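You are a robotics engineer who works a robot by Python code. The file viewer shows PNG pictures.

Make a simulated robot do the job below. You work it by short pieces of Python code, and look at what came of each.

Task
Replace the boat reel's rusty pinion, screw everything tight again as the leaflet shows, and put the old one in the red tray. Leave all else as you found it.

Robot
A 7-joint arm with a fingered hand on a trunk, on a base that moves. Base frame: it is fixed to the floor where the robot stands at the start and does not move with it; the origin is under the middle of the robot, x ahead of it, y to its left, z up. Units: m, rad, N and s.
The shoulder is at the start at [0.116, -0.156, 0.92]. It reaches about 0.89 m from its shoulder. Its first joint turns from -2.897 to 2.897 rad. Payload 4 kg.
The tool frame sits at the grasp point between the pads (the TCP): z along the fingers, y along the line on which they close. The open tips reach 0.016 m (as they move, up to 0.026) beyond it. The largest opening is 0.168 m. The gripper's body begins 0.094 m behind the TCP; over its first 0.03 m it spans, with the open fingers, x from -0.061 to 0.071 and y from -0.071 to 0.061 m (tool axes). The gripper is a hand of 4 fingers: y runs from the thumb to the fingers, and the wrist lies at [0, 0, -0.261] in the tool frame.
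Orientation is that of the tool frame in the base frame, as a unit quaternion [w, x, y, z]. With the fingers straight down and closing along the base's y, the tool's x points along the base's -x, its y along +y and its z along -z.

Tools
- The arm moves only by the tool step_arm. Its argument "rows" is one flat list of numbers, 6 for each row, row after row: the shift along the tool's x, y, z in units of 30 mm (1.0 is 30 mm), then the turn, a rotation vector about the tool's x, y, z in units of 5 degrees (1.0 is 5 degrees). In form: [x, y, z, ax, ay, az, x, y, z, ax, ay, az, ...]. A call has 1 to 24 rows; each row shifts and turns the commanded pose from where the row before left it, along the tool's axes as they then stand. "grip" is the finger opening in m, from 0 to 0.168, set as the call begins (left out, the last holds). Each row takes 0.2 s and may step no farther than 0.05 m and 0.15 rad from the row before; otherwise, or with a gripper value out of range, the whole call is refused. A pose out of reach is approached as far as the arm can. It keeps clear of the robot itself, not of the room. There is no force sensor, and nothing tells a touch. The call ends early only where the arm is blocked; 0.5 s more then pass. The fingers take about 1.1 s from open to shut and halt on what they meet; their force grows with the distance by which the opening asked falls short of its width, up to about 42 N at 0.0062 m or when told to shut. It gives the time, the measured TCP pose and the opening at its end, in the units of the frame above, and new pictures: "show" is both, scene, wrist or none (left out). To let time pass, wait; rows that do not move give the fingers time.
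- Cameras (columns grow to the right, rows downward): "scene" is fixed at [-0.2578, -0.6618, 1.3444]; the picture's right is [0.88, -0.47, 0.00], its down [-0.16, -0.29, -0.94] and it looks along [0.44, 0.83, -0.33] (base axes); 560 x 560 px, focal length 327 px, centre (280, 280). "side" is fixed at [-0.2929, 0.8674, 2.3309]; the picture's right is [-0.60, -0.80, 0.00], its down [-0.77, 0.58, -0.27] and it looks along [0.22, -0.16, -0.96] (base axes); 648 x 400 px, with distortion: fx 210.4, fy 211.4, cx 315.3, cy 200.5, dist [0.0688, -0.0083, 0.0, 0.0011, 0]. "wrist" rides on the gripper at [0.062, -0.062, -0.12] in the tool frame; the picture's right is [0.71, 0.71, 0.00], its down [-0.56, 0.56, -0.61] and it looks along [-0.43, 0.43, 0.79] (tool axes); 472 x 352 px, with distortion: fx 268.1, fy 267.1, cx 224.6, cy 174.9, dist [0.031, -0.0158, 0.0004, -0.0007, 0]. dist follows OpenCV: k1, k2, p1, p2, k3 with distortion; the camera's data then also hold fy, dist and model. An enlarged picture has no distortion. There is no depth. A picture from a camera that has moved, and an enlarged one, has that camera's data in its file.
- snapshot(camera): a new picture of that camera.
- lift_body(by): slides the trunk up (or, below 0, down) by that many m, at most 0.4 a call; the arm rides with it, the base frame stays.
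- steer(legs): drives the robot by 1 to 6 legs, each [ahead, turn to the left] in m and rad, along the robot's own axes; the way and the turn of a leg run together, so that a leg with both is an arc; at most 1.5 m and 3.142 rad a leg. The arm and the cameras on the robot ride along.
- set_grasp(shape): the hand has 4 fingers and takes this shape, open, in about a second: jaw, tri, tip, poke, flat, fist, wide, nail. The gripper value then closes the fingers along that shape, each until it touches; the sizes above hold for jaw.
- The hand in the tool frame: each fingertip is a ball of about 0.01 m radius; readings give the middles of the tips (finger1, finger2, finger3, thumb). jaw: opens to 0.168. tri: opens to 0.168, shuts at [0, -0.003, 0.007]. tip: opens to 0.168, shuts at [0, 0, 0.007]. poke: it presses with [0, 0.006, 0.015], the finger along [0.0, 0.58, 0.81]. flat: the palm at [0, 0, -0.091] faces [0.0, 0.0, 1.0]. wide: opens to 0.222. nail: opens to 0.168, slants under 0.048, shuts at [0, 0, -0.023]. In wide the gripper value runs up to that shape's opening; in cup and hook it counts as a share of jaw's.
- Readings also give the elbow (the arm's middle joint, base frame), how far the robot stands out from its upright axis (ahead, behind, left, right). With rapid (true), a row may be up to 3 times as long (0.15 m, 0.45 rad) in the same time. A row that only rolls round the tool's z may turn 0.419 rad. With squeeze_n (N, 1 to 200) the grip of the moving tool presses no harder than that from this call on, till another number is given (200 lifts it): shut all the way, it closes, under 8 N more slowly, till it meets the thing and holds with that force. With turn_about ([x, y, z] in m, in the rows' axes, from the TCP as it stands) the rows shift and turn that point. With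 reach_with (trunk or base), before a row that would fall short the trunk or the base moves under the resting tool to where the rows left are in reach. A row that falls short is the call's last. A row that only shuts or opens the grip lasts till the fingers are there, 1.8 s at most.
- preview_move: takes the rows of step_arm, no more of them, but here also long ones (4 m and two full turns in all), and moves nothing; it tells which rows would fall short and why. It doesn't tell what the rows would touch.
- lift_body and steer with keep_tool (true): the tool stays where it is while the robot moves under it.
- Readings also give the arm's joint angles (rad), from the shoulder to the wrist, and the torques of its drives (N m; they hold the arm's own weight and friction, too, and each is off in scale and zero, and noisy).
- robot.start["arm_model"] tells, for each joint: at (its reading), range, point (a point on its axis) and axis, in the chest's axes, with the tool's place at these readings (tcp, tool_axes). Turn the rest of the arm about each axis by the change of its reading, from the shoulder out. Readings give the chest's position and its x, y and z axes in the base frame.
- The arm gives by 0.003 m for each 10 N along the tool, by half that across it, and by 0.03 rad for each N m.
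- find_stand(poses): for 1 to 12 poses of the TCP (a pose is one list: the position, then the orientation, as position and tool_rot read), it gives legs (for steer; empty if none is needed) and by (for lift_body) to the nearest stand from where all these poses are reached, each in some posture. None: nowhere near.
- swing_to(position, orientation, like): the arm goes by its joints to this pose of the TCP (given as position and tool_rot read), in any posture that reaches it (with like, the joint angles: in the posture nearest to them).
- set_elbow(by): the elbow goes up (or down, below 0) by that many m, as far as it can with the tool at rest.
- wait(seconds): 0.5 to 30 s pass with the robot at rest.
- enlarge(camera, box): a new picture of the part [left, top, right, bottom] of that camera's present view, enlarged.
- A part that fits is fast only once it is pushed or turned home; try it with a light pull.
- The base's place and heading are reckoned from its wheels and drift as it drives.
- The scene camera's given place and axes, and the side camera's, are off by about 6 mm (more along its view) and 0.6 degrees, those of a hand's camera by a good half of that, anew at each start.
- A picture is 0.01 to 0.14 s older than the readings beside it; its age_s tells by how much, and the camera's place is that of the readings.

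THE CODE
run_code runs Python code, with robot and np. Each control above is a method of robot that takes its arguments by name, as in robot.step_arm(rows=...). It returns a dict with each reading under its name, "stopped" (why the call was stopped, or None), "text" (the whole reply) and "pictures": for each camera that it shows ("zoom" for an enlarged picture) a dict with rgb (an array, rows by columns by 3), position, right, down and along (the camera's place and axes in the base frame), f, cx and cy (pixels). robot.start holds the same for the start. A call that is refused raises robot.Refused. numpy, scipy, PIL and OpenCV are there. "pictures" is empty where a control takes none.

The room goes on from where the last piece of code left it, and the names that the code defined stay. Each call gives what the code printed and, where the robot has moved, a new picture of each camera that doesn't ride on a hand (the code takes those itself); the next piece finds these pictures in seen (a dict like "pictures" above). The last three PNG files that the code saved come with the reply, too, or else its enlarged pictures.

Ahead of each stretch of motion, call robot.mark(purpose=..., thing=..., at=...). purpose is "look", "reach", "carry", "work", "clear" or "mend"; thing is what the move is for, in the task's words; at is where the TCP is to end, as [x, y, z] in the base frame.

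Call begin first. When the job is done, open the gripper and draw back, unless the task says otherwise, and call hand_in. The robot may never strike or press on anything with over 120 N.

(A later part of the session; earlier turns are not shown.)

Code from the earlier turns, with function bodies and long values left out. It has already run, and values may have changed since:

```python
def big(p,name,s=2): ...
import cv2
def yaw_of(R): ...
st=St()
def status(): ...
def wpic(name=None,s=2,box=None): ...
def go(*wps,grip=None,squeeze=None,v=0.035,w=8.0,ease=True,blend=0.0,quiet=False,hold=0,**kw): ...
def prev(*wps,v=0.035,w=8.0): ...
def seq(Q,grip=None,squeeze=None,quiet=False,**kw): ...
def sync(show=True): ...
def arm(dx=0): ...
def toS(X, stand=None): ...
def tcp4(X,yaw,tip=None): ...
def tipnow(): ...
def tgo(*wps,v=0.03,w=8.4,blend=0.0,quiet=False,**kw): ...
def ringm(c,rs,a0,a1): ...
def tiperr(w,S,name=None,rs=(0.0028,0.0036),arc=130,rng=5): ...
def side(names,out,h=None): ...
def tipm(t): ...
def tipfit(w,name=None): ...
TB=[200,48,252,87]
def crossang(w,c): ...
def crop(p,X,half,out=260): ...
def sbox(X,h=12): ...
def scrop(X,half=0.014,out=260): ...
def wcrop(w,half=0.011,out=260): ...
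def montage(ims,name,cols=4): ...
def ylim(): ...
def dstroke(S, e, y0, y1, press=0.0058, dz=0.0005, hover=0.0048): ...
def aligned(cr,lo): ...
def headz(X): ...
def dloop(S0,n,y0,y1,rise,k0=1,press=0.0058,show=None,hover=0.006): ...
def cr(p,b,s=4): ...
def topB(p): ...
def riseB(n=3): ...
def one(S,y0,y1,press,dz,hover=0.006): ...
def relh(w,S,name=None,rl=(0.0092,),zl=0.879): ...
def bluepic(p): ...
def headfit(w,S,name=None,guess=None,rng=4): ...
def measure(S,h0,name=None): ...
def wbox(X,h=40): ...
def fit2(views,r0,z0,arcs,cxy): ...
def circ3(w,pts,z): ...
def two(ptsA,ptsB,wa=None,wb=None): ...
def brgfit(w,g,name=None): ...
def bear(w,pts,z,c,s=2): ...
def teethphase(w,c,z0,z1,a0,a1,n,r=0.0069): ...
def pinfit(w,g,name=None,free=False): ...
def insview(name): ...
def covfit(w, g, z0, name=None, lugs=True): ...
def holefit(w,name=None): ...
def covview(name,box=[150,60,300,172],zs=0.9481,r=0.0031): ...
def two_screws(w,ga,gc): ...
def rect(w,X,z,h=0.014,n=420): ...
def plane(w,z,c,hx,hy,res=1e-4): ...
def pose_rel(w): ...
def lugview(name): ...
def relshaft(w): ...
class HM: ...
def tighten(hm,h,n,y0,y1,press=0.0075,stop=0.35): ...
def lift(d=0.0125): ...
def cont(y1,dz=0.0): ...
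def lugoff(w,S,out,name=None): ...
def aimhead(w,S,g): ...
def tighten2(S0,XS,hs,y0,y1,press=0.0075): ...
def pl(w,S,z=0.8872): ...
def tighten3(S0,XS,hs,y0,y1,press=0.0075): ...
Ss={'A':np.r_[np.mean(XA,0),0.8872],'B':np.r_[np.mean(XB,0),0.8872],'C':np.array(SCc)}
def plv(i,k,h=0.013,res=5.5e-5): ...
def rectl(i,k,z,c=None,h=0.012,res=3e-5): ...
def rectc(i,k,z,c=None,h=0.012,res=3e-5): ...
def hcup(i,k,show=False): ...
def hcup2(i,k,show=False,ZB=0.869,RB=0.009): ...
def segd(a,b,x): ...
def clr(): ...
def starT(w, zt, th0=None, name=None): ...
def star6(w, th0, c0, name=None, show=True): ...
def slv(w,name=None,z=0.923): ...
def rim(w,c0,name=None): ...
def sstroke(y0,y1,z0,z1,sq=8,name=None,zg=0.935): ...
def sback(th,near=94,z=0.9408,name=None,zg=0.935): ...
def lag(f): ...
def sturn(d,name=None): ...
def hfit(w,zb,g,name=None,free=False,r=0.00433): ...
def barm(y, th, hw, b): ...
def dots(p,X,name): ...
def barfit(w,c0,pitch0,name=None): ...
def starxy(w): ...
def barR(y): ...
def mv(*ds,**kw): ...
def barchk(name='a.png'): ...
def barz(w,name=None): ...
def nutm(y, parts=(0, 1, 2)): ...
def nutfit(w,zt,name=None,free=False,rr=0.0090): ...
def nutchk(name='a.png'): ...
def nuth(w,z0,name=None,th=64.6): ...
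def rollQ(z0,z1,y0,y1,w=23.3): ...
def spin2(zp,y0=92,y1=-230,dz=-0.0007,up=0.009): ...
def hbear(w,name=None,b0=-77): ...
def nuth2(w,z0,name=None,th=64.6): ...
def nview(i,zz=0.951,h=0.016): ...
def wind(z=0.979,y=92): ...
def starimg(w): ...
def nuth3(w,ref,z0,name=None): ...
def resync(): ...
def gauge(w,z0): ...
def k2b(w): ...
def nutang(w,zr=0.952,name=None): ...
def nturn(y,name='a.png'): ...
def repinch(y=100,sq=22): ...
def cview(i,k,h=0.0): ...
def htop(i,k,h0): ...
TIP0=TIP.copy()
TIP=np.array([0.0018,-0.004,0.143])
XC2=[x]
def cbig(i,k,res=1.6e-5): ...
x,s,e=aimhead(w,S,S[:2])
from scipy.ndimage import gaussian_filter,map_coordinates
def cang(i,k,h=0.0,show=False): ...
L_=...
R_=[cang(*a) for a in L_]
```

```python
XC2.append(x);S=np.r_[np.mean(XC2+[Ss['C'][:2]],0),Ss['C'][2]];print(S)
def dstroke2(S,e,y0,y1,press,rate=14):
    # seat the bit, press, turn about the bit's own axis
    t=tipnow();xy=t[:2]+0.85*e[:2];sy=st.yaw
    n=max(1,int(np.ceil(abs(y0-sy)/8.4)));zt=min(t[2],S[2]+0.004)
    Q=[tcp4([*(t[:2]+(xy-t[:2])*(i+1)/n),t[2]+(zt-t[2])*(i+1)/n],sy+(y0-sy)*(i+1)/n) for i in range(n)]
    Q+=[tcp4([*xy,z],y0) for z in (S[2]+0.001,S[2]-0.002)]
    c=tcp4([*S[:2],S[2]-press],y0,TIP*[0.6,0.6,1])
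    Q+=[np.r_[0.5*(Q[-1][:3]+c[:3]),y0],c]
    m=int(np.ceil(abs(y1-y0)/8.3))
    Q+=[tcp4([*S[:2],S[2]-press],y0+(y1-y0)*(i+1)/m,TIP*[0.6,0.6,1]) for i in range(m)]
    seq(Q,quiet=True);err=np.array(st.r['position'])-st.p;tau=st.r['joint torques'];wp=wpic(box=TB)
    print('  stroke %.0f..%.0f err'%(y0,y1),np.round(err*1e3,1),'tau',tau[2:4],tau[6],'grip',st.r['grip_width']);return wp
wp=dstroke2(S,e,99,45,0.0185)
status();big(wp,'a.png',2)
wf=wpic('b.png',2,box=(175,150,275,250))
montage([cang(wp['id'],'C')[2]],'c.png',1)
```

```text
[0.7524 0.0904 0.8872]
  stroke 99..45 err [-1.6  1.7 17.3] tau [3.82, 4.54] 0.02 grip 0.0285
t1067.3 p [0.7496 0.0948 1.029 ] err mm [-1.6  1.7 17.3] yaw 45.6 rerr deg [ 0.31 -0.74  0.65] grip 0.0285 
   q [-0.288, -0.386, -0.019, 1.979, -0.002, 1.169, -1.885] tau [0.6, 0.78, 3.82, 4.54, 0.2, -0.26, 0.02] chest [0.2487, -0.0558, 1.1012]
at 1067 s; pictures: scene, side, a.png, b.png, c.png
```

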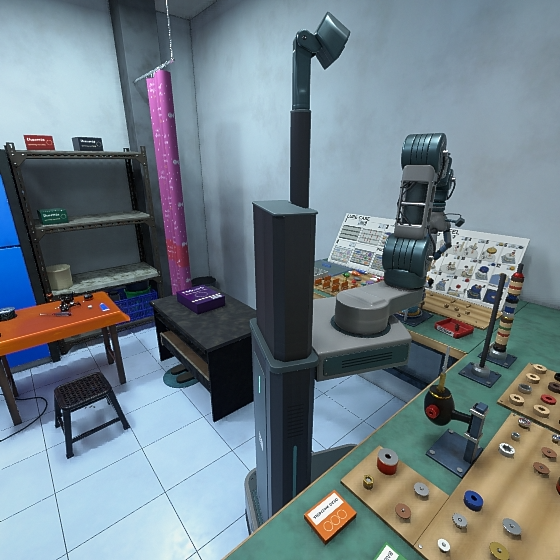

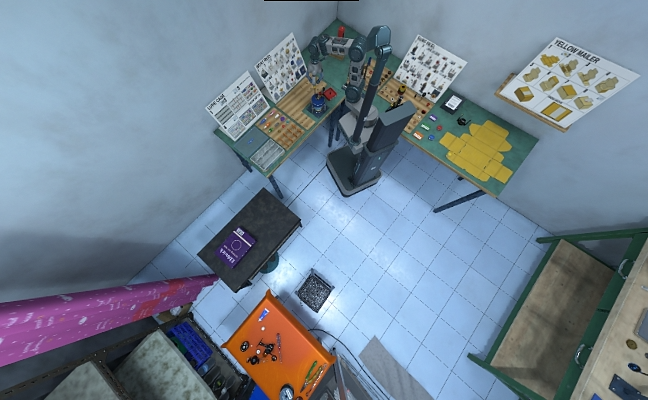

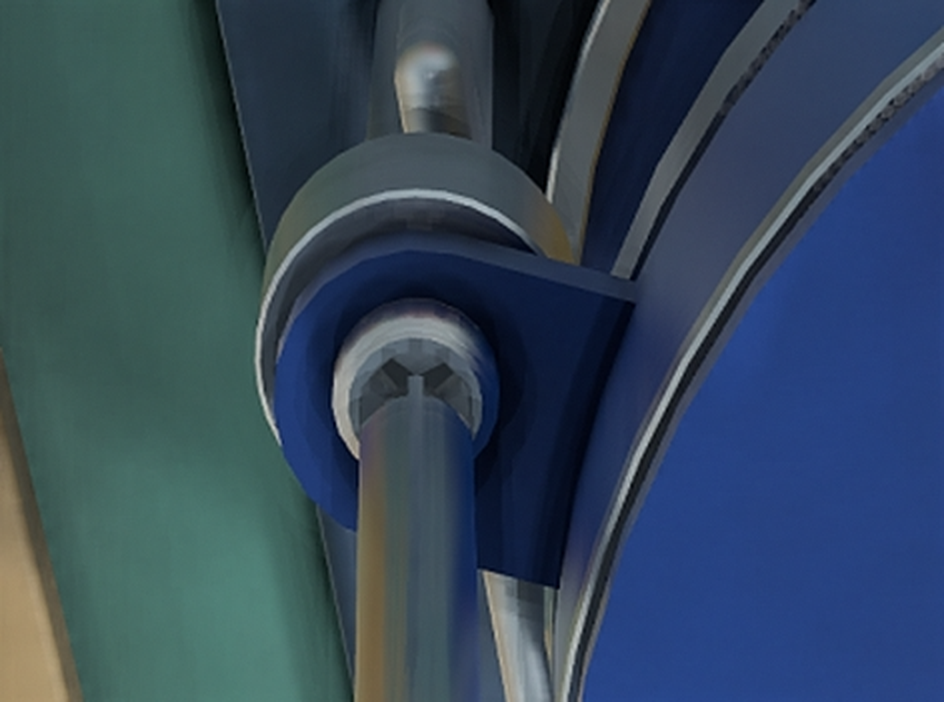

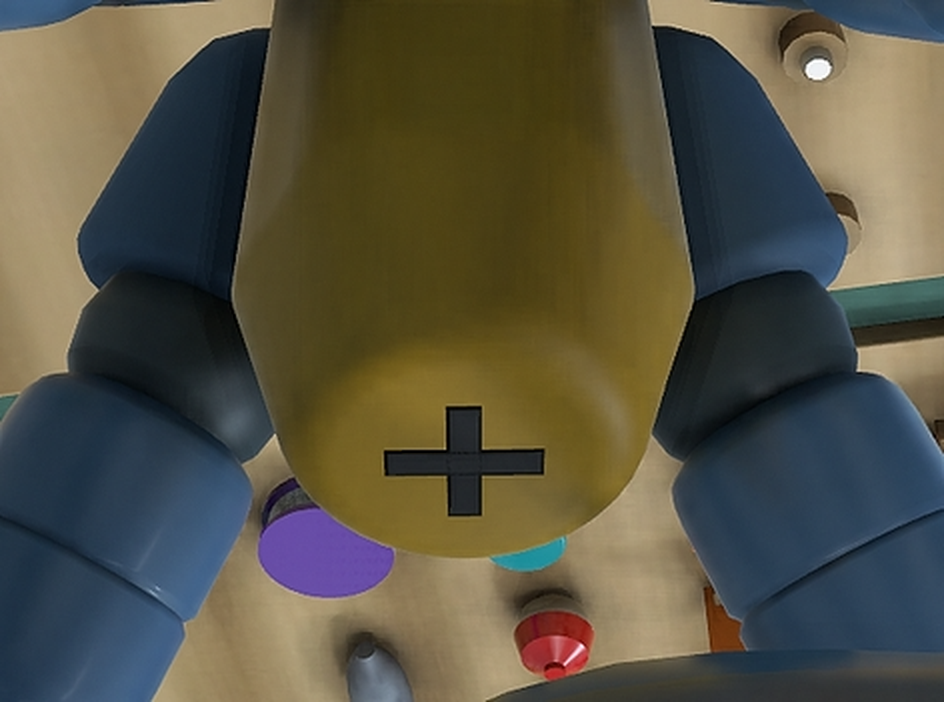

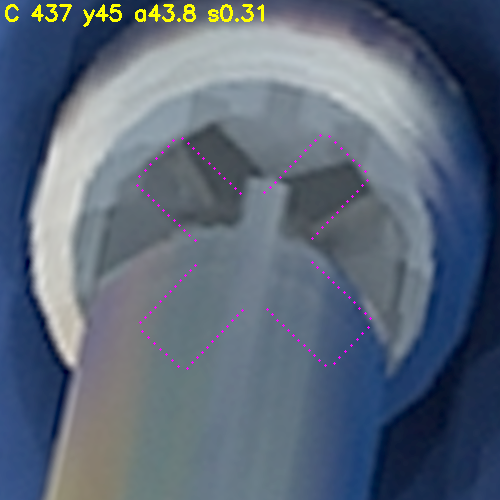

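```python
robot.mark(purpose='reach',thing='cover screw',at=list(tcp4(Ss['A'],-5)[:3]))
c=np.r_[st.p,st.yaw]
seq([c+[0,0,0.008,0],c+[0,0,0.018,0],c+[0.0005,0,0.029,0],c+[0.002,0.001,0.038,0]],quiet=True)
sync();status()
w=wpic(box=TB);big(w,'a.png',2)
montage([cang(436,'C')[2],cang(w['id'],'C')[2]],'c.png',2)
print(htop(w['id'],'C',0.0))
```

```text
aim - record mm [0.2 0.1 0.1]
t1068.4 p [0.7537 0.0951 1.05  ] err mm [0.3 0.8 0.3] yaw 45.4 rerr deg [0.06 0.15 0.39] grip 0.0284 
   q [-0.291, -0.379, -0.026, 1.909, 0.0, 1.258, -1.883] tau [0.37, -0.22, -8.5, -7.07, 0.14, -0.05, 0.05] chest [0.251, -0.054, 1.1015]
(np.float64(0.36), np.float64(0.03), np.float64(1.11), np.float64(1.23))
at 1068 s; pictures: scene, side, a.png, c.png
```

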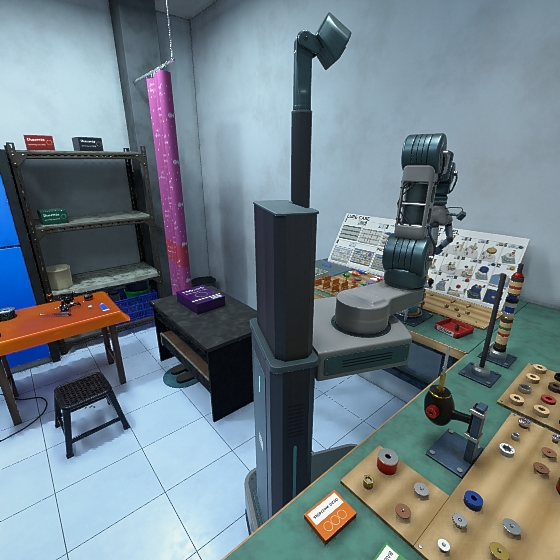

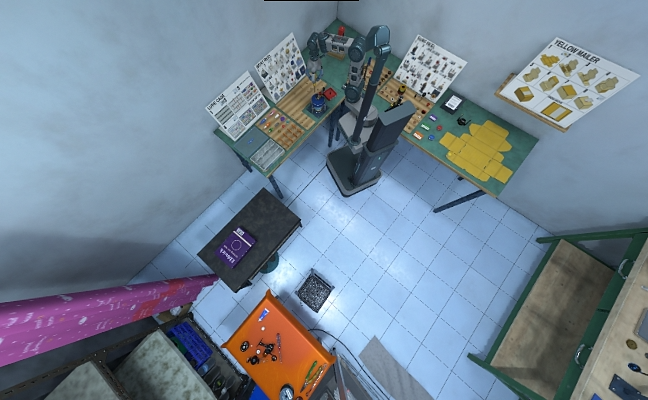

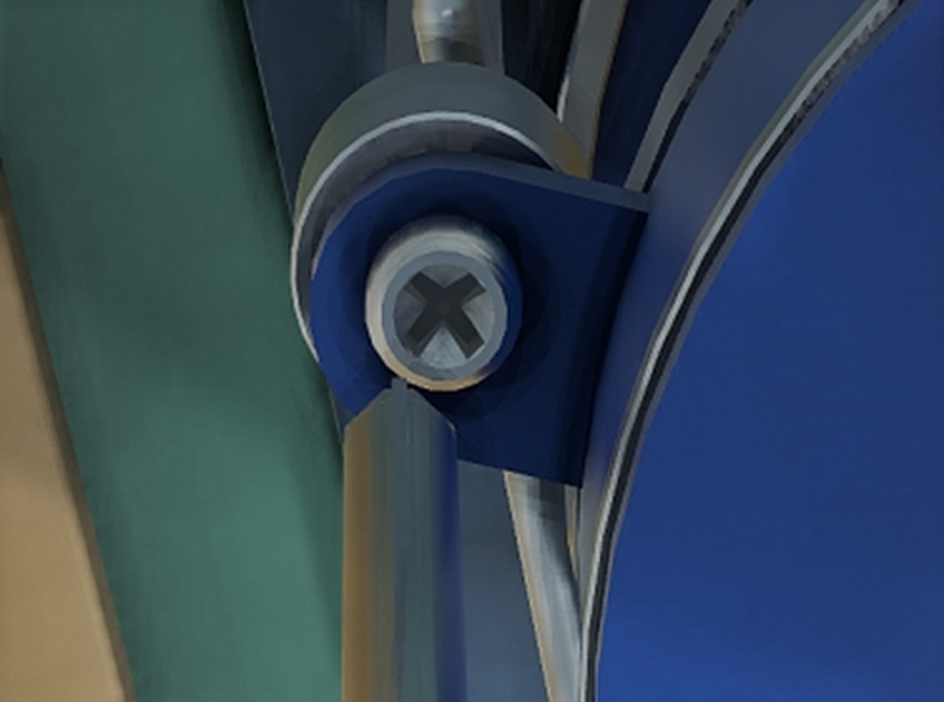

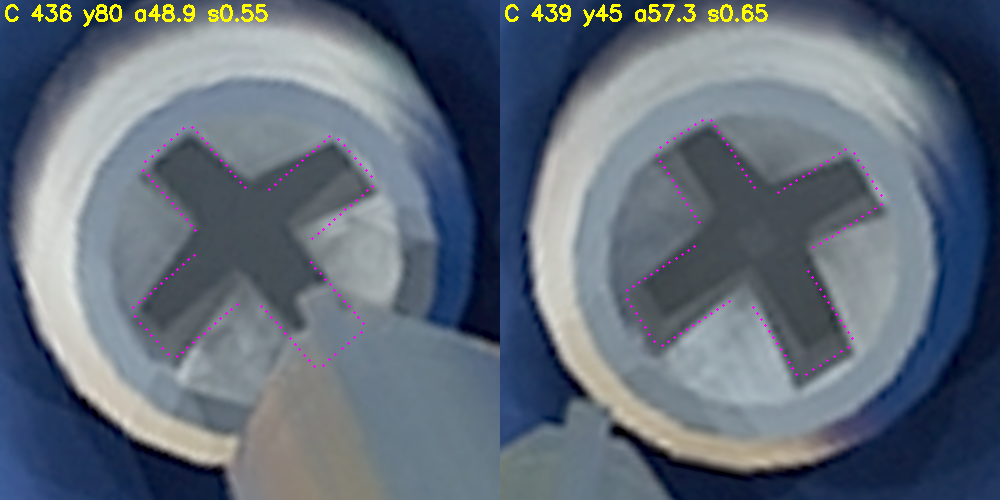

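```python
TIP=np.array([0.0020,-0.0047,0.1425])
print(tipfit(w))
S=Ss['A'].copy()
tgo((0.762,0.06,0.925,38),(0.745,0.005,0.93,26),(0.705,-0.006,0.93,16),(0.664,0.012,0.925,6),(0.641,0.055,0.912,-2),(S[0],S[1],0.904,-5),(S[0],S[1],S[2]+0.009,-5),v=0.022,blend=0.4)
sync();print(ylim())
w=wpic(box=TB);print(tipfit(w,'a.png'));x,s,e=aimhead(w,S,S[:2]);print(x,s,e*1e3)
montage([cang(w['id'],'A')[2]],'c.png',1)
```

```text
(array([ 0.0022, -0.0052,  0.1425]), np.float64(0.9167916594625899))
t1071.5 p [0.6447 0.0714 1.0398] err mm [-2.4 -0.4  1.1] yaw -4.7 rerr deg [-0.24 -0.22  0.3 ] grip 0.0284 
   q [-0.483, -0.195, -0.466, 2.342, 0.017, 1.265, -1.019] tau [1.19, 0.02, -3.71, -7.12, -0.04, 0.05, -0.01] chest [0.2513, -0.056, 1.102]
aim - record mm [ 0.1 -0.9 -0.1]
(np.float64(-265.0082474303676), np.float64(125.0041237151838))
(array([ 0.0033, -0.0066,  0.1425]), np.float64(1.1149806578094994))
[0.6429 0.0678] 1.8040769822669713 [ 0.1014  1.2261 -9.9038]
at 1072 s; pictures: scene, side, a.png, c.png
```

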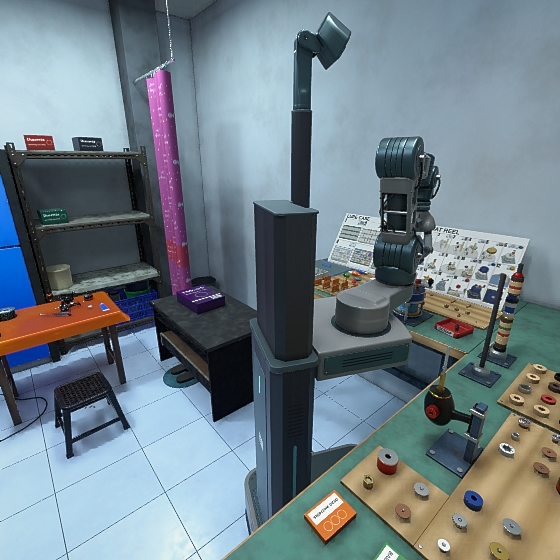

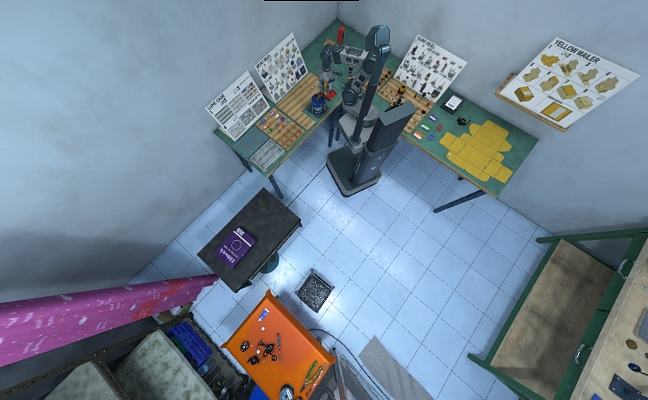

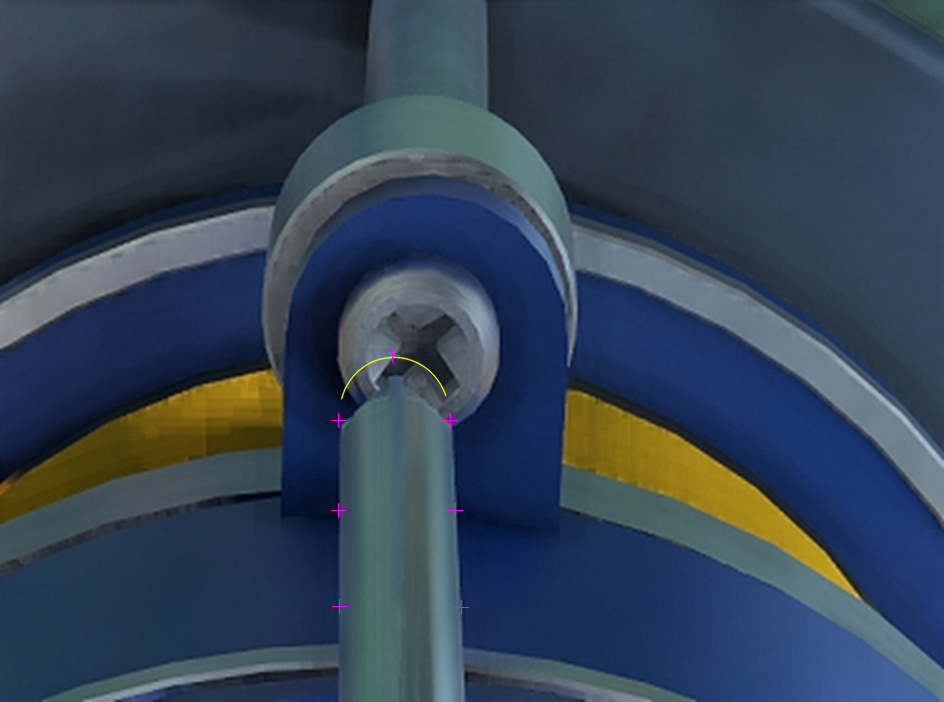

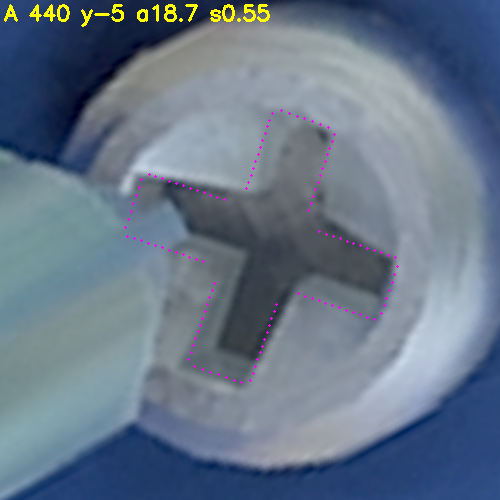

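```python
TIP=np.array([0.0021,-0.0052,0.1425])
x,s,e=aimhead(w,S,S[:2]);print(x,e*1e3)
S=np.r_[0.6*x+0.4*Ss['A'][:2],Ss['A'][2]]
robot.mark(purpose='work',thing='cover screw',at=list(tcp4(S,-85)[:3]))
wp=dstroke2(S,e,-5,-85,0.0185)
status();big(wp,'a.png',2)
wf=wpic('b.png',2,box=(175,150,275,250))
montage([cang(wp['id'],'A')[2]],'c.png',1)
```

```text
[0.6429 0.0678] [ 0.2427  1.716  -9.9055]
  stroke -5..-85 err [ 3.   0.2 17.8] tau [6.17, 6.29] 0.18 grip 0.0292
t1074.9 p [0.6497 0.067  1.029 ] err mm [ 3.   0.2 17.8] yaw -84.2 rerr deg [-0.2  -1.06  0.84] grip 0.0292 
   q [-0.684, 0.201, -0.457, 2.377, 0.017, 1.208, 0.176] tau [-0.07, 0.58, 6.17, 6.29, 0.07, 0.3, 0.18] chest [0.2493, -0.0549, 1.1001]
at 1075 s; pictures: scene, side, a.png, b.png, c.png
```

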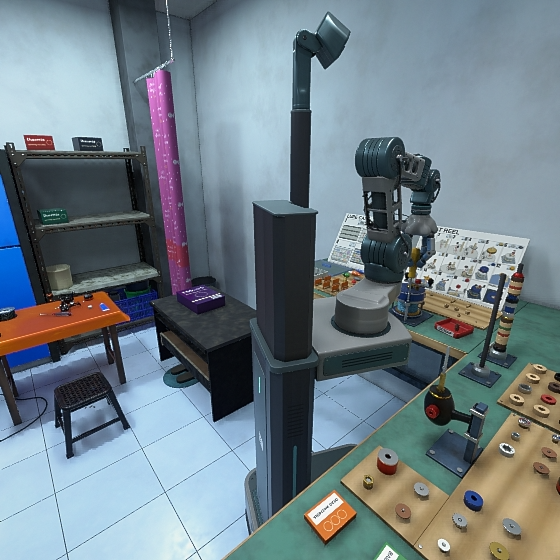

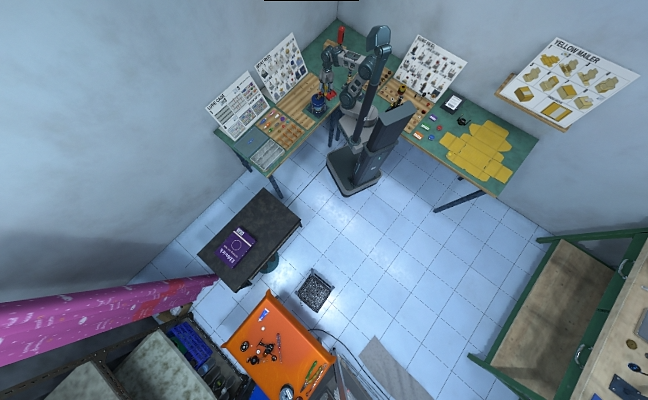

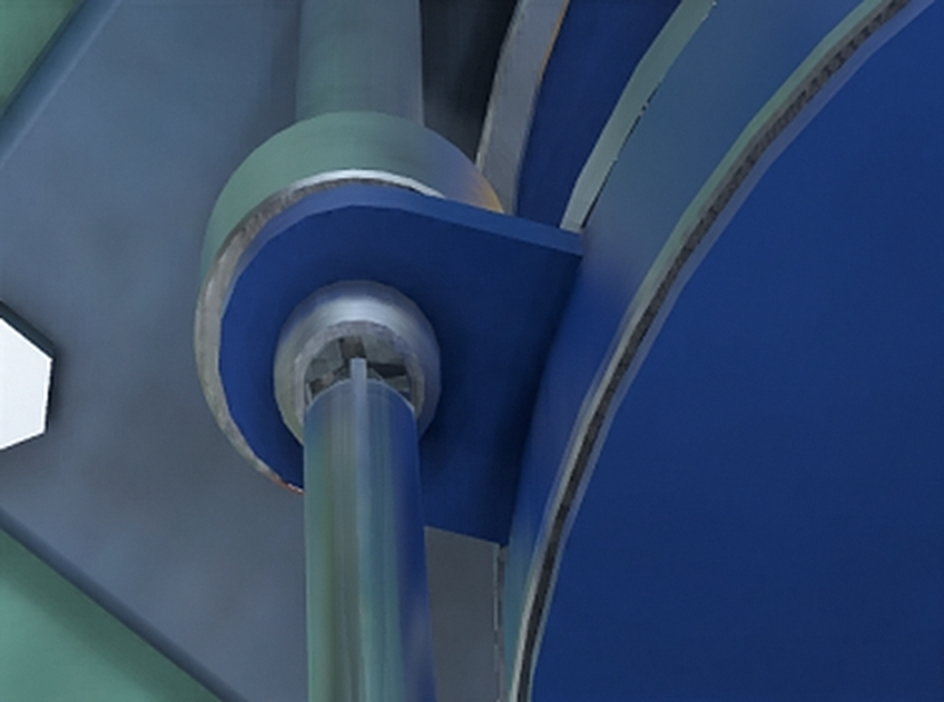

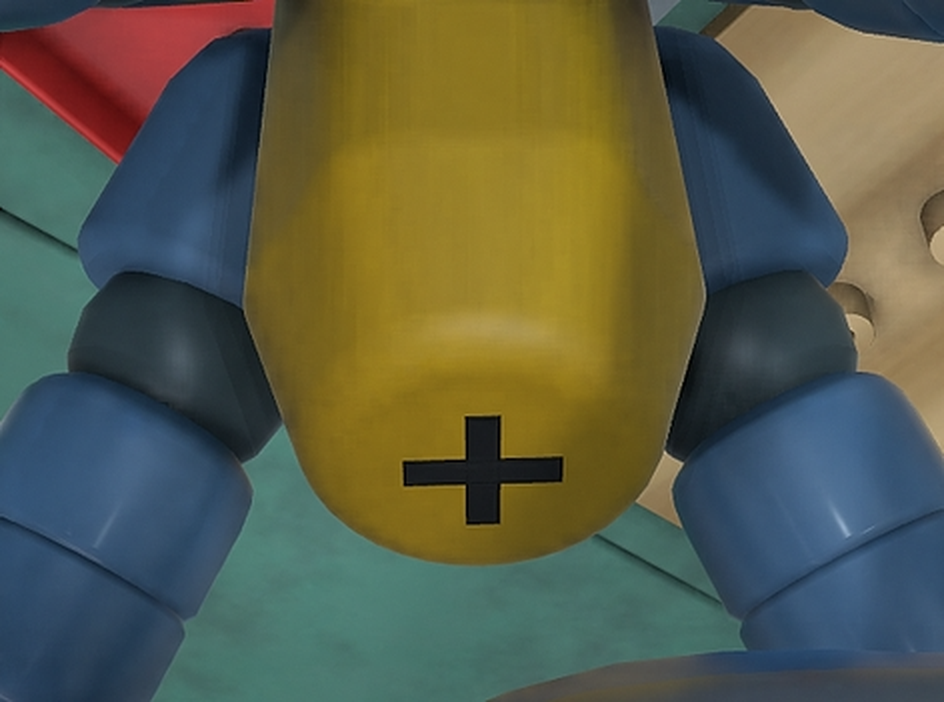

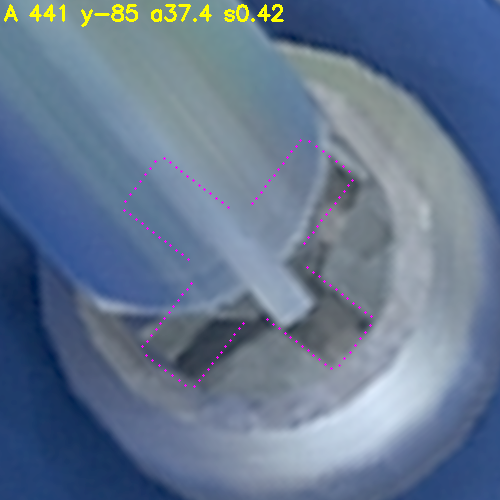

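```python
robot.mark(purpose='reach',thing='cover screw',at=list(tcp4(Ss['B'],-125)[:3]))
c=np.r_[st.p,st.yaw]
seq([c+[0,0,0.008,0],c+[0,0,0.018,0],c+[-0.0005,0,0.029,0],c+[-0.003,0.0,0.040,0]],quiet=True)
sync();status()
w=wpic(box=TB);print(tipfit(w,'a.png'))
montage([cang(440,'A')[2],cang(w['id'],'A')[2]],'c.png',2)
print(htop(w['id'],'A',0.0))
```

```text
aim - record mm [0.  0.2 0. ]
t1076.1 p [0.6429 0.0694 1.0524] err mm [-0.9  2.4  1.2] yaw -84.3 rerr deg [-0.23 -0.25  0.68] grip 0.0289 
   q [-0.707, 0.225, -0.489, 2.311, 0.024, 1.316, 0.169] tau [0.15, -0.02, -3.02, -6.82, 0.0, -0.03, 0.08] chest [0.2504, -0.0549, 1.1006]
(array([ 0.0021, -0.0071,  0.1425]), np.float64(0.78732046767646))
(np.float64(0.29), np.float64(0.06), np.float64(0.93), np.float64(0.84))
at 1076 s; pictures: scene, side, a.png, c.png
```

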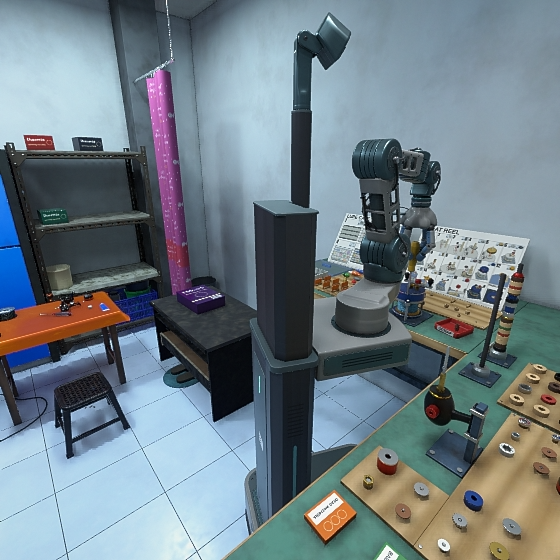

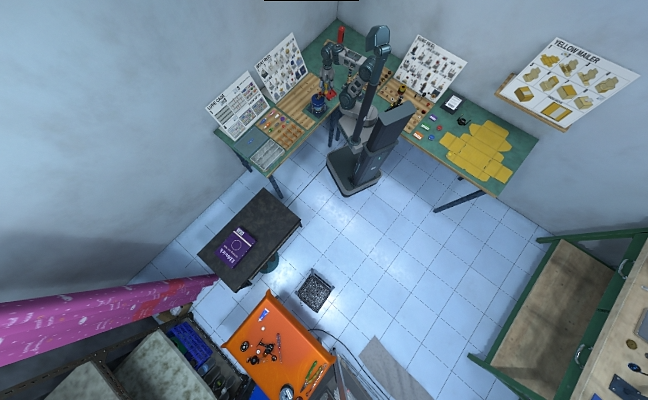

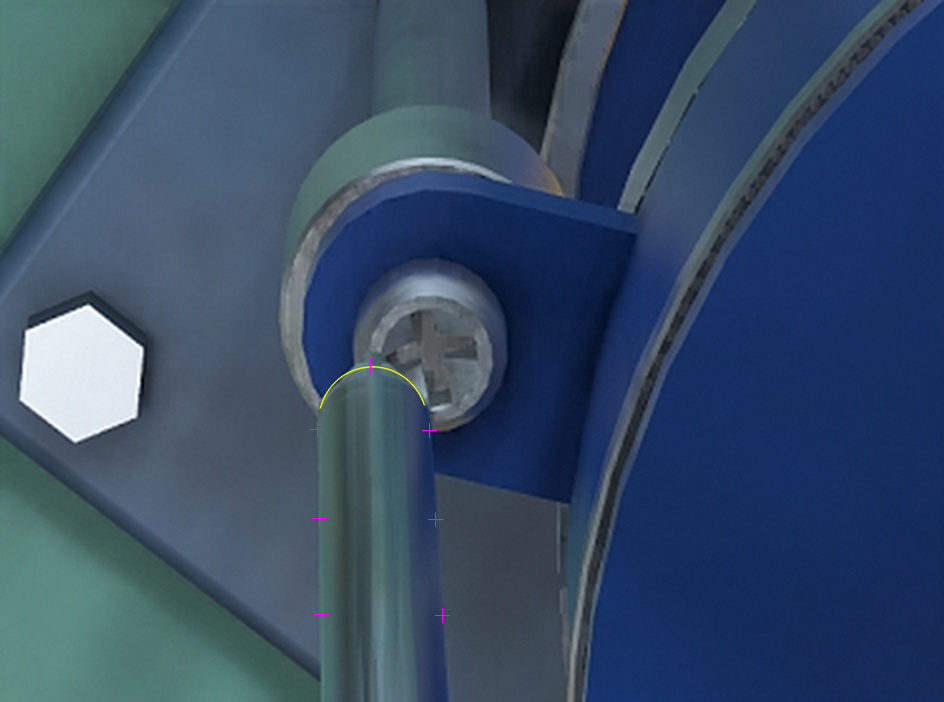

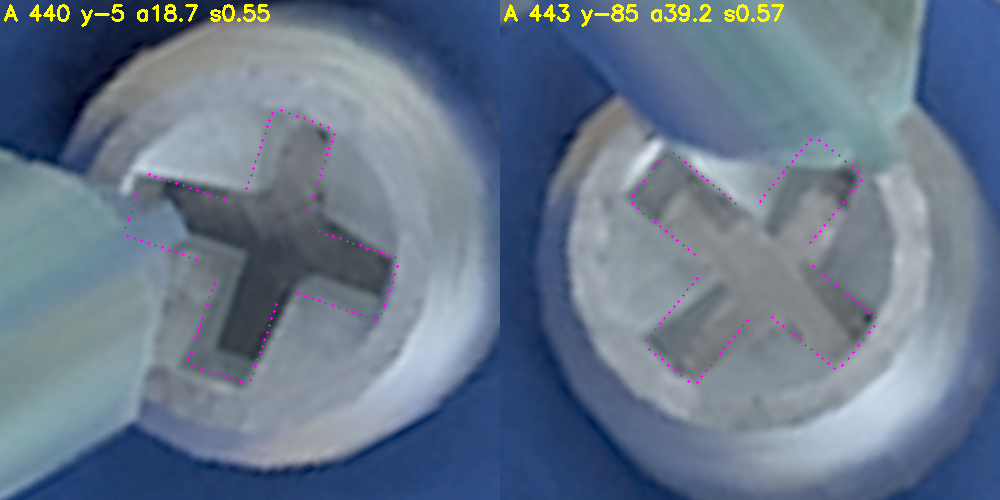

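```python
TIP=np.array([0.0021,-0.0071,0.1425])
S=Ss['B'].copy()
tgo((0.622,0.085,0.92,-90),(0.620,0.125,0.922,-97),(0.642,0.162,0.918,-104),(0.672,0.170,0.908,-109),(S[0],S[1],0.902,-110),(S[0],S[1],S[2]+0.010,-110),v=0.02,blend=0.4)
sync();print(ylim())
w=wpic(box=TB);print(tipfit(w,'a.png'));x,s,e=aimhead(w,S,S[:2]);print(x,s,e*1e3)
montage([cang(w['id'],'B')[2]],'c.png',1)
```

```text
t1078.3 p [0.6867 0.1594 1.0398] err mm [ 0.1 -1.   0.1] yaw -109.4 rerr deg [-0.44 -0.17  0.62] grip 0.0289 
   q [-0.925, 0.29, -0.148, 2.072, 0.021, 1.22, 0.761] tau [1.08, -0.08, -7.52, -6.98, 0.1, -0.11, 0.01] chest [0.2503, -0.0549, 1.1006]
aim - record mm [-0.7  0.3 -0.4]
(np.float64(-249.97358935046012), np.float64(130.01202038030186))
(array([ 0.0022, -0.0072,  0.1425]), np.float64(1.0769552815625547))
[0.6801 0.1634] 1.695686524715196 [ -0.1976   0.8574 -10.0708]
at 1078 s; pictures: scene, side, a.png, c.png
```

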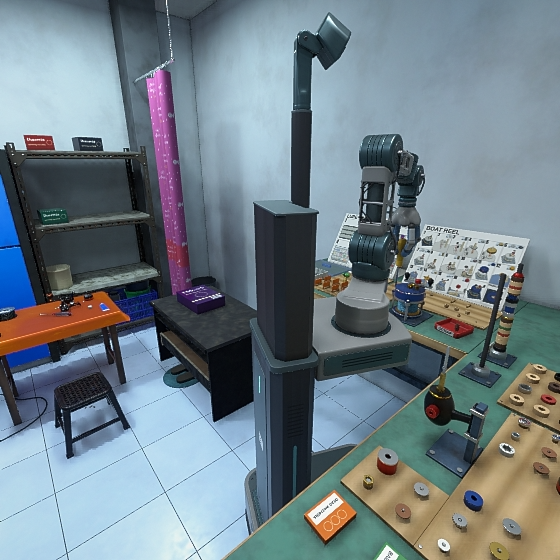

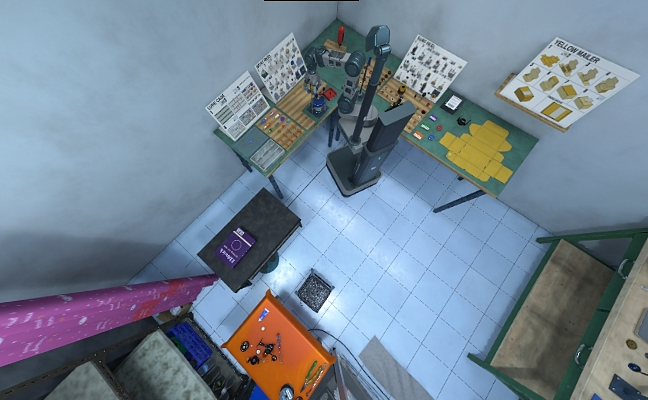

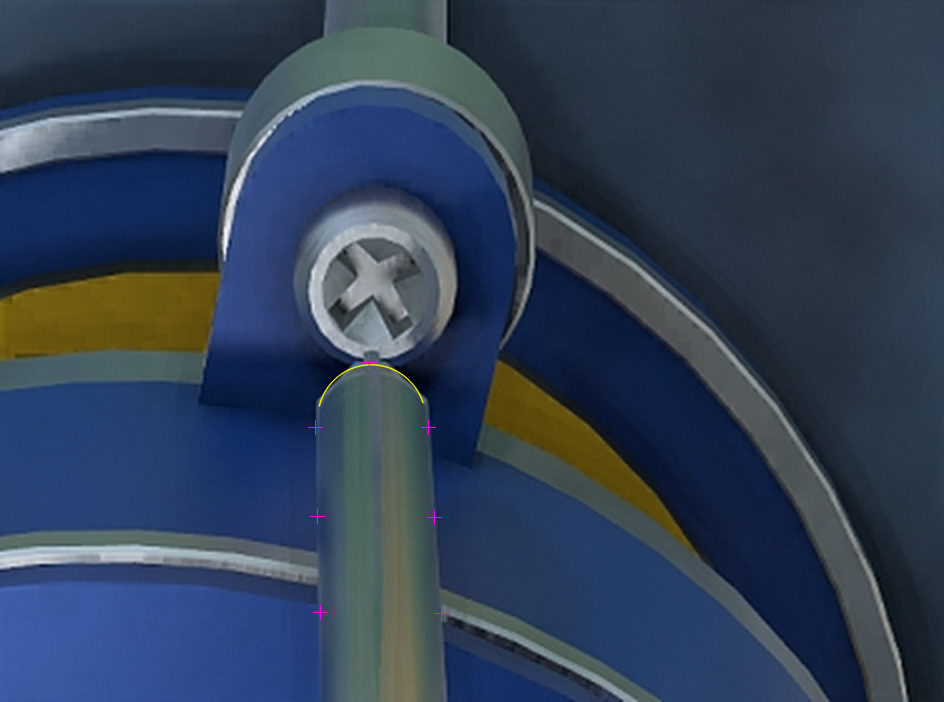

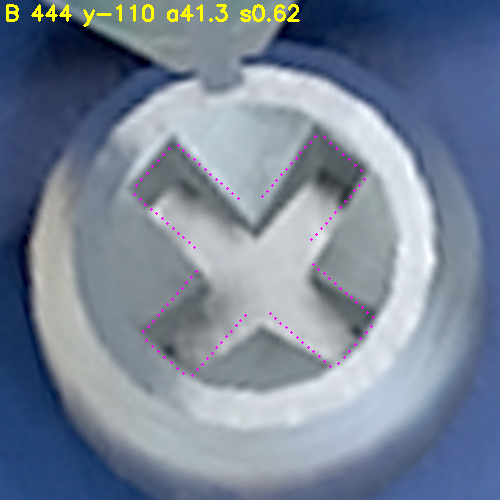

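```python
S=np.r_[0.6*x+0.4*Ss['B'][:2],Ss['B'][2]]
def dstroke2(S,e,y0,y1,press,k=0.3):
    t=tipnow();xy=t[:2]+0.85*e[:2];sy=st.yaw
    n=max(1,int(np.ceil(abs(y0-sy)/8.4)));zt=min(t[2],S[2]+0.004)
    Q=[tcp4([*(t[:2]+(xy-t[:2])*(i+1)/n),t[2]+(zt-t[2])*(i+1)/n],sy+(y0-sy)*(i+1)/n) for i in range(n)]
    Q+=[tcp4([*xy,z],y0) for z in (S[2]+0.001,S[2]-0.002)]
    Q+=[tcp4([*S[:2],S[2]-0.55*press],y0,TIP*[0.85,0.85,1]),tcp4([*S[:2],S[2]-press],y0,TIP*[0.6,0.6,1])]
    m=int(np.ceil(abs(y1-y0)/8.3))
    for i in range(m):
        kk=max(k,0.6-0.1*(i+1));Q.append(tcp4([*S[:2],S[2]-press],y0+(y1-y0)*(i+1)/m,TIP*[kk,kk,1]))
    seq(Q,quiet=True);err=np.array(st.r['position'])-st.p;tau=st.r['joint torques'];wp=wpic(box=TB)
    print('  stroke %.0f..%.0f err'%(y0,y1),np.round(err*1e3,1),'tau',tau[2:4],tau[6],'grip',st.r['grip_width']);return wp
robot.mark(purpose='work',thing='cover screw',at=list(tcp4(S,-209)[:3]))
wp=dstroke2(S,e,-110,-209,0.0185)
status();big(wp,'a.png',2)
wf=wpic('b.png',2,box=(175,150,275,250))
montage([cang(wp['id'],'B')[2]],'c.png',1)
```

```text
stroke -110..-209 err [-2.  -1.5 18. ] tau [4.09, 3.81] 0.16 grip 0.0293
t1082.2 p [0.6766 0.161  1.0292] err mm [-2.  -1.5 18. ] yaw 151.8 rerr deg [-0.14 -0.55  0.76] grip 0.0293 
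   q [-1.162, 0.637, -0.094, 2.063, 0.019, 1.168, 2.381] tau [0.96, -0.24, 4.09, 3.81, -0.24, -0.98, 0.16] chest [0.2491, -0.0552, 1.1008]
at 1082 s; pictures: scene, side, a.png, b.png, c.png
```

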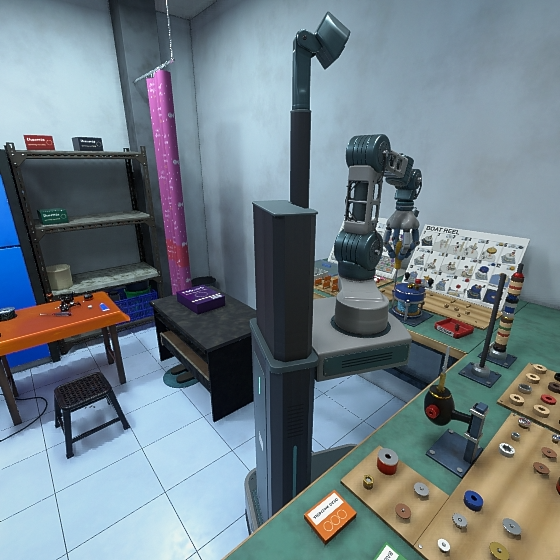

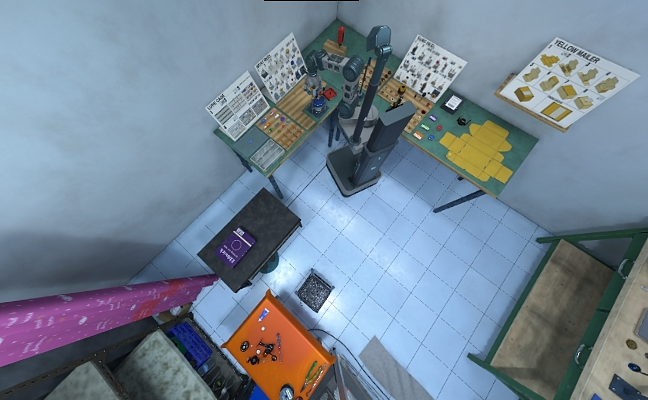

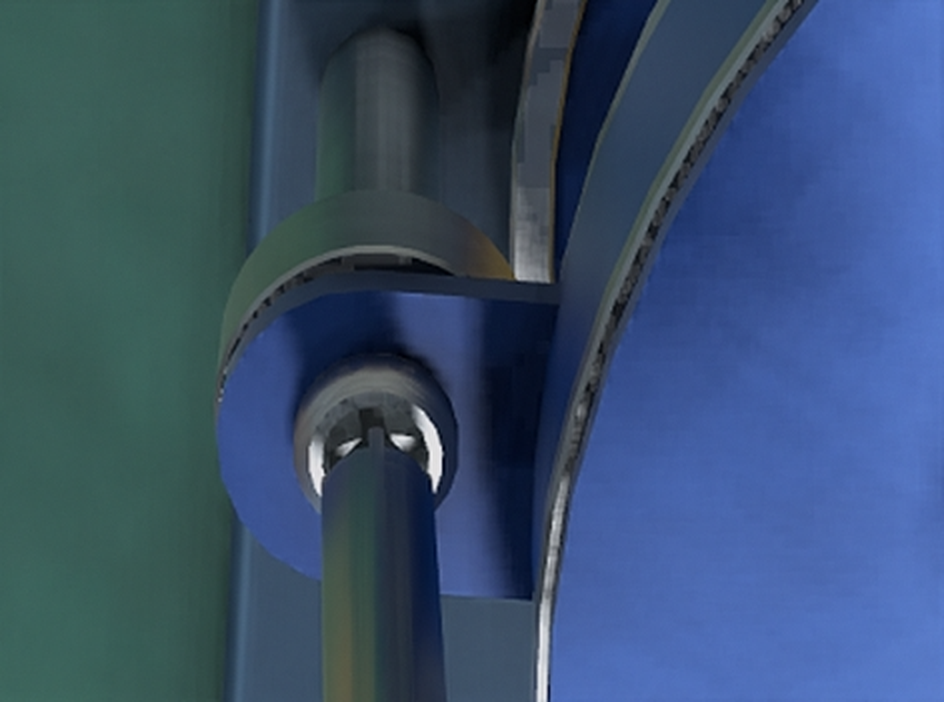

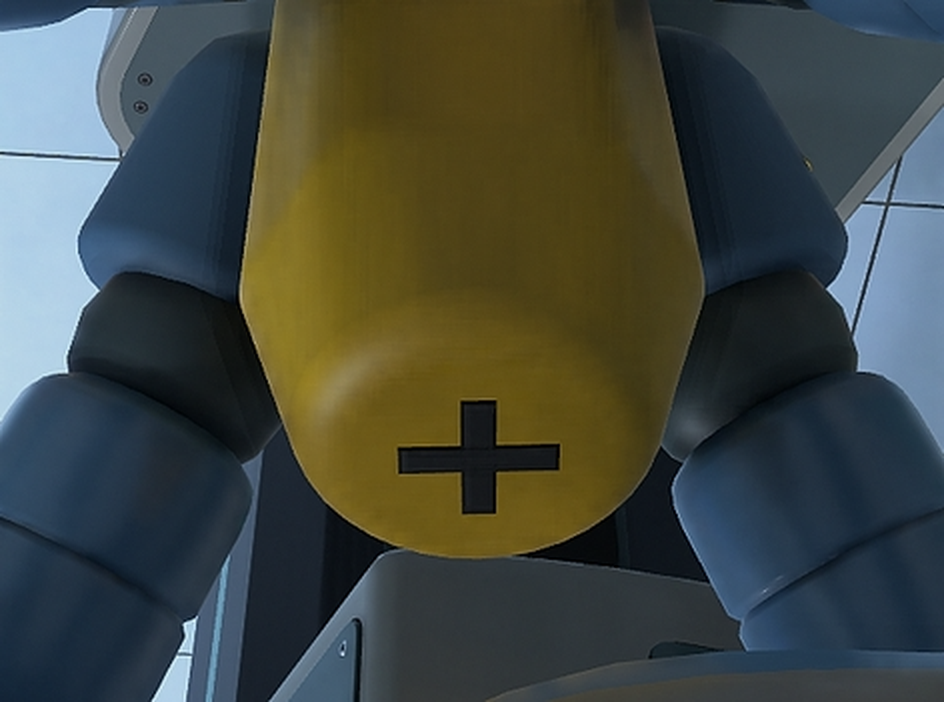

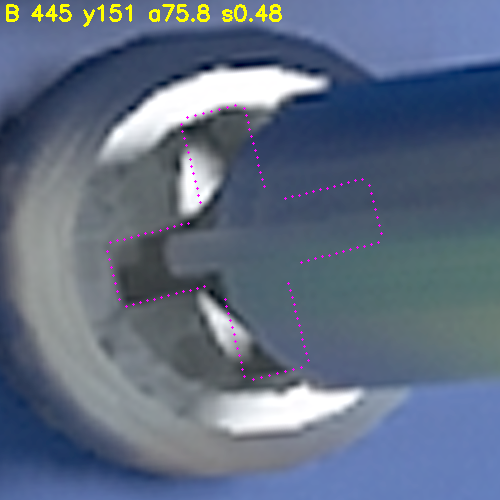

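```python
robot.mark(purpose='carry',thing='screwdriver',at=[0.916,-0.25,1.055])
c=np.r_[st.p,st.yaw]
seq([c+[0,0,0.008,0],c+[0,0,0.018,0],c+[0,0.0005,0.030,0],c+[0.0,0.003,0.044,2]],quiet=True)
sync();status()
w=wpic(box=TB);print(tipfit(w,'a.png'))
montage([cang(444,'B')[2],cang(w['id'],'B')[2]],'c.png',2)
print(htop(w['id'],'B',0.0))
w2=wpic('b.png',2)
```

```text
aim - record mm [-0.5 -0.3 -0.1]
t1083.4 p [0.6784 0.1622 1.0551] err mm [ 0.4 -3.  -0.1] yaw 153.4 rerr deg [-0.39 -0.14  0.4 ] grip 0.029 
   q [-1.152, 0.616, -0.12, 1.99, 0.024, 1.272, 2.354] tau [0.99, 0.16, -7.72, -6.7, -0.09, -0.14, 0.04] chest [0.2514, -0.0552, 1.1004]
(array([ 0.0012, -0.0073,  0.1425]), np.float64(0.9865200654350507))
(np.float64(0.02), np.float64(0.03), np.float64(1.93), np.float64(0.65))
at 1083 s; pictures: scene, side, a.png, c.png, b.png
```

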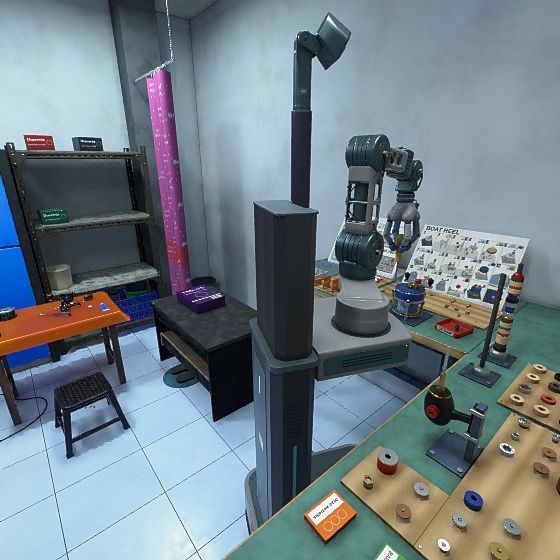

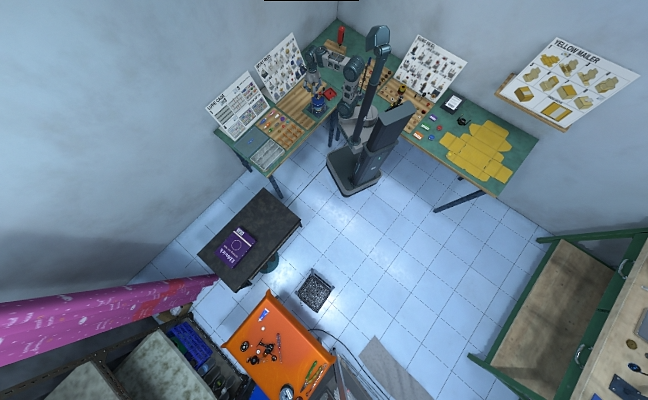

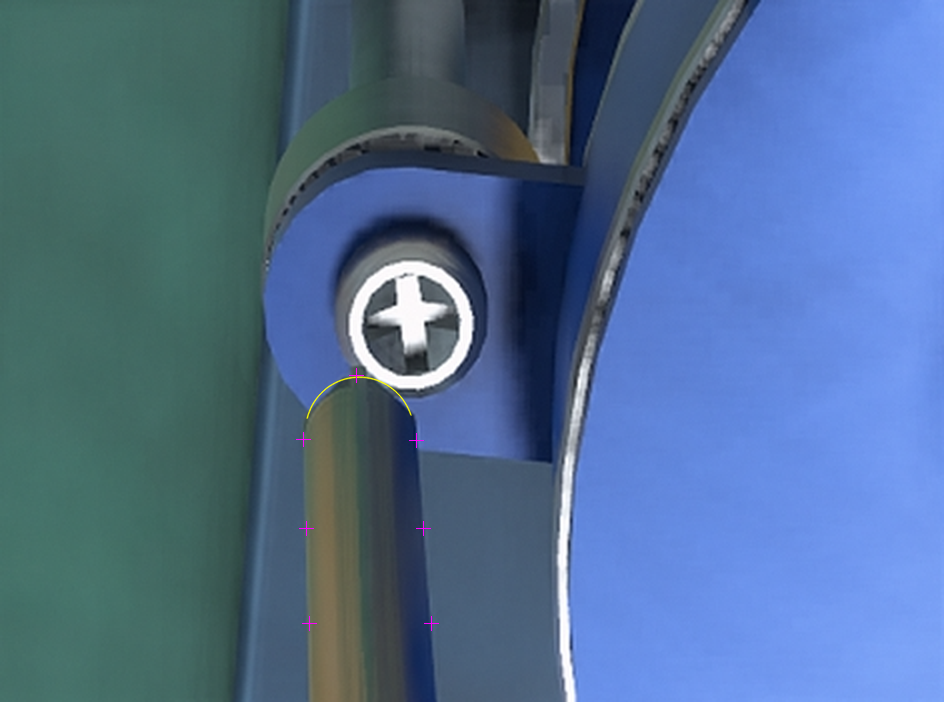

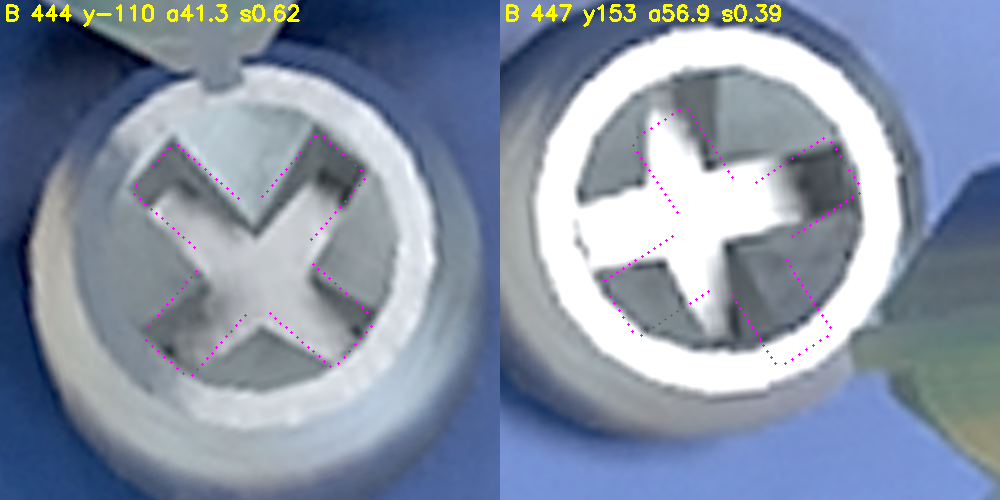

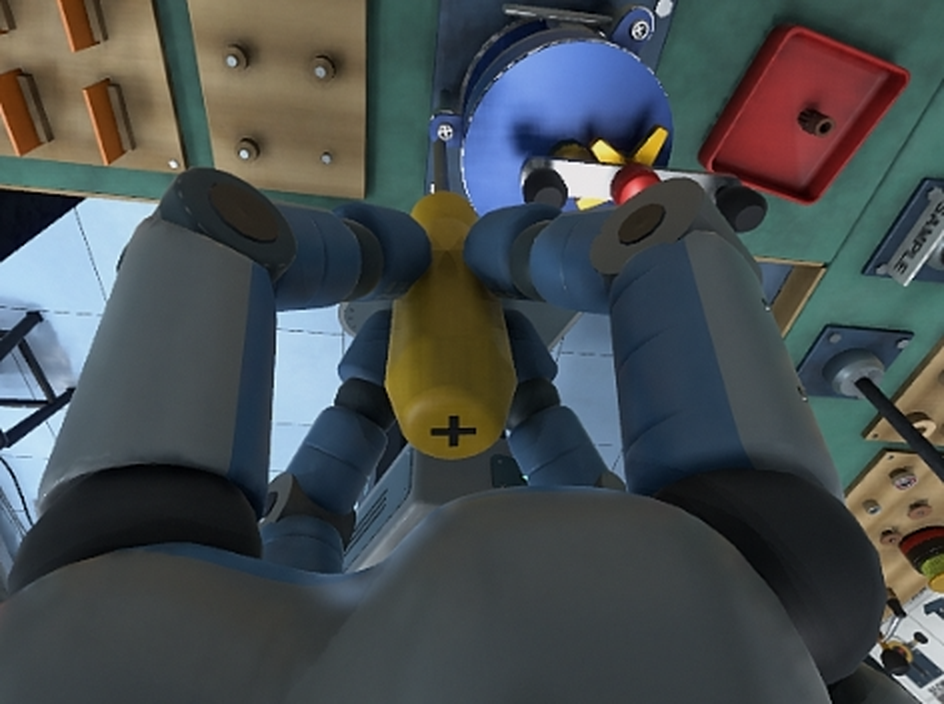

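```python
TIP=np.array([0.0012,-0.0073,0.1425])
wps=[(0.695,0.172,1.075,-200),(0.745,0.15,1.083,-188),(0.80,0.0,1.085,-155),(0.86,-0.12,1.085,-128),(0.916,-0.25,1.055,-111)]
prev(*wps)
go(*wps,blend=0.8)
sync();arm(0.155)
```

```text
every row is in reach
fingertips at the last pose, as now bent (base frame): [[0.926, -0.23, 1.051], [0.937, -0.255, 1.051], [0.912, -0.266, 1.051], [0.9, -0.241, 1.053]]
t1087.2 p [ 0.9187 -0.2484  1.0579] err mm [2.7 1.6 2.9] yaw -110.8 rerr deg [-0.25 -0.04  0.22] grip 0.029 
   q [-0.063, 0.194, 0.639, 0.953, 0.124, 1.546, -0.082] tau [0.29, 0.32, -16.85, -7.17, 0.11, -0.07, 0.01] chest [0.2516, -0.0549, 1.0992]
aim - record mm [3.4 1.9 1.9]
J2 [ 0.6272 -0.1174  1.0993] elbow [ 0.8028 -0.1763  1.2883] wrist [ 1.0716 -0.2761  1.3182] J2-rod 0.146 J2-sample 0.132
at 1087 s; pictures: scene, side
```

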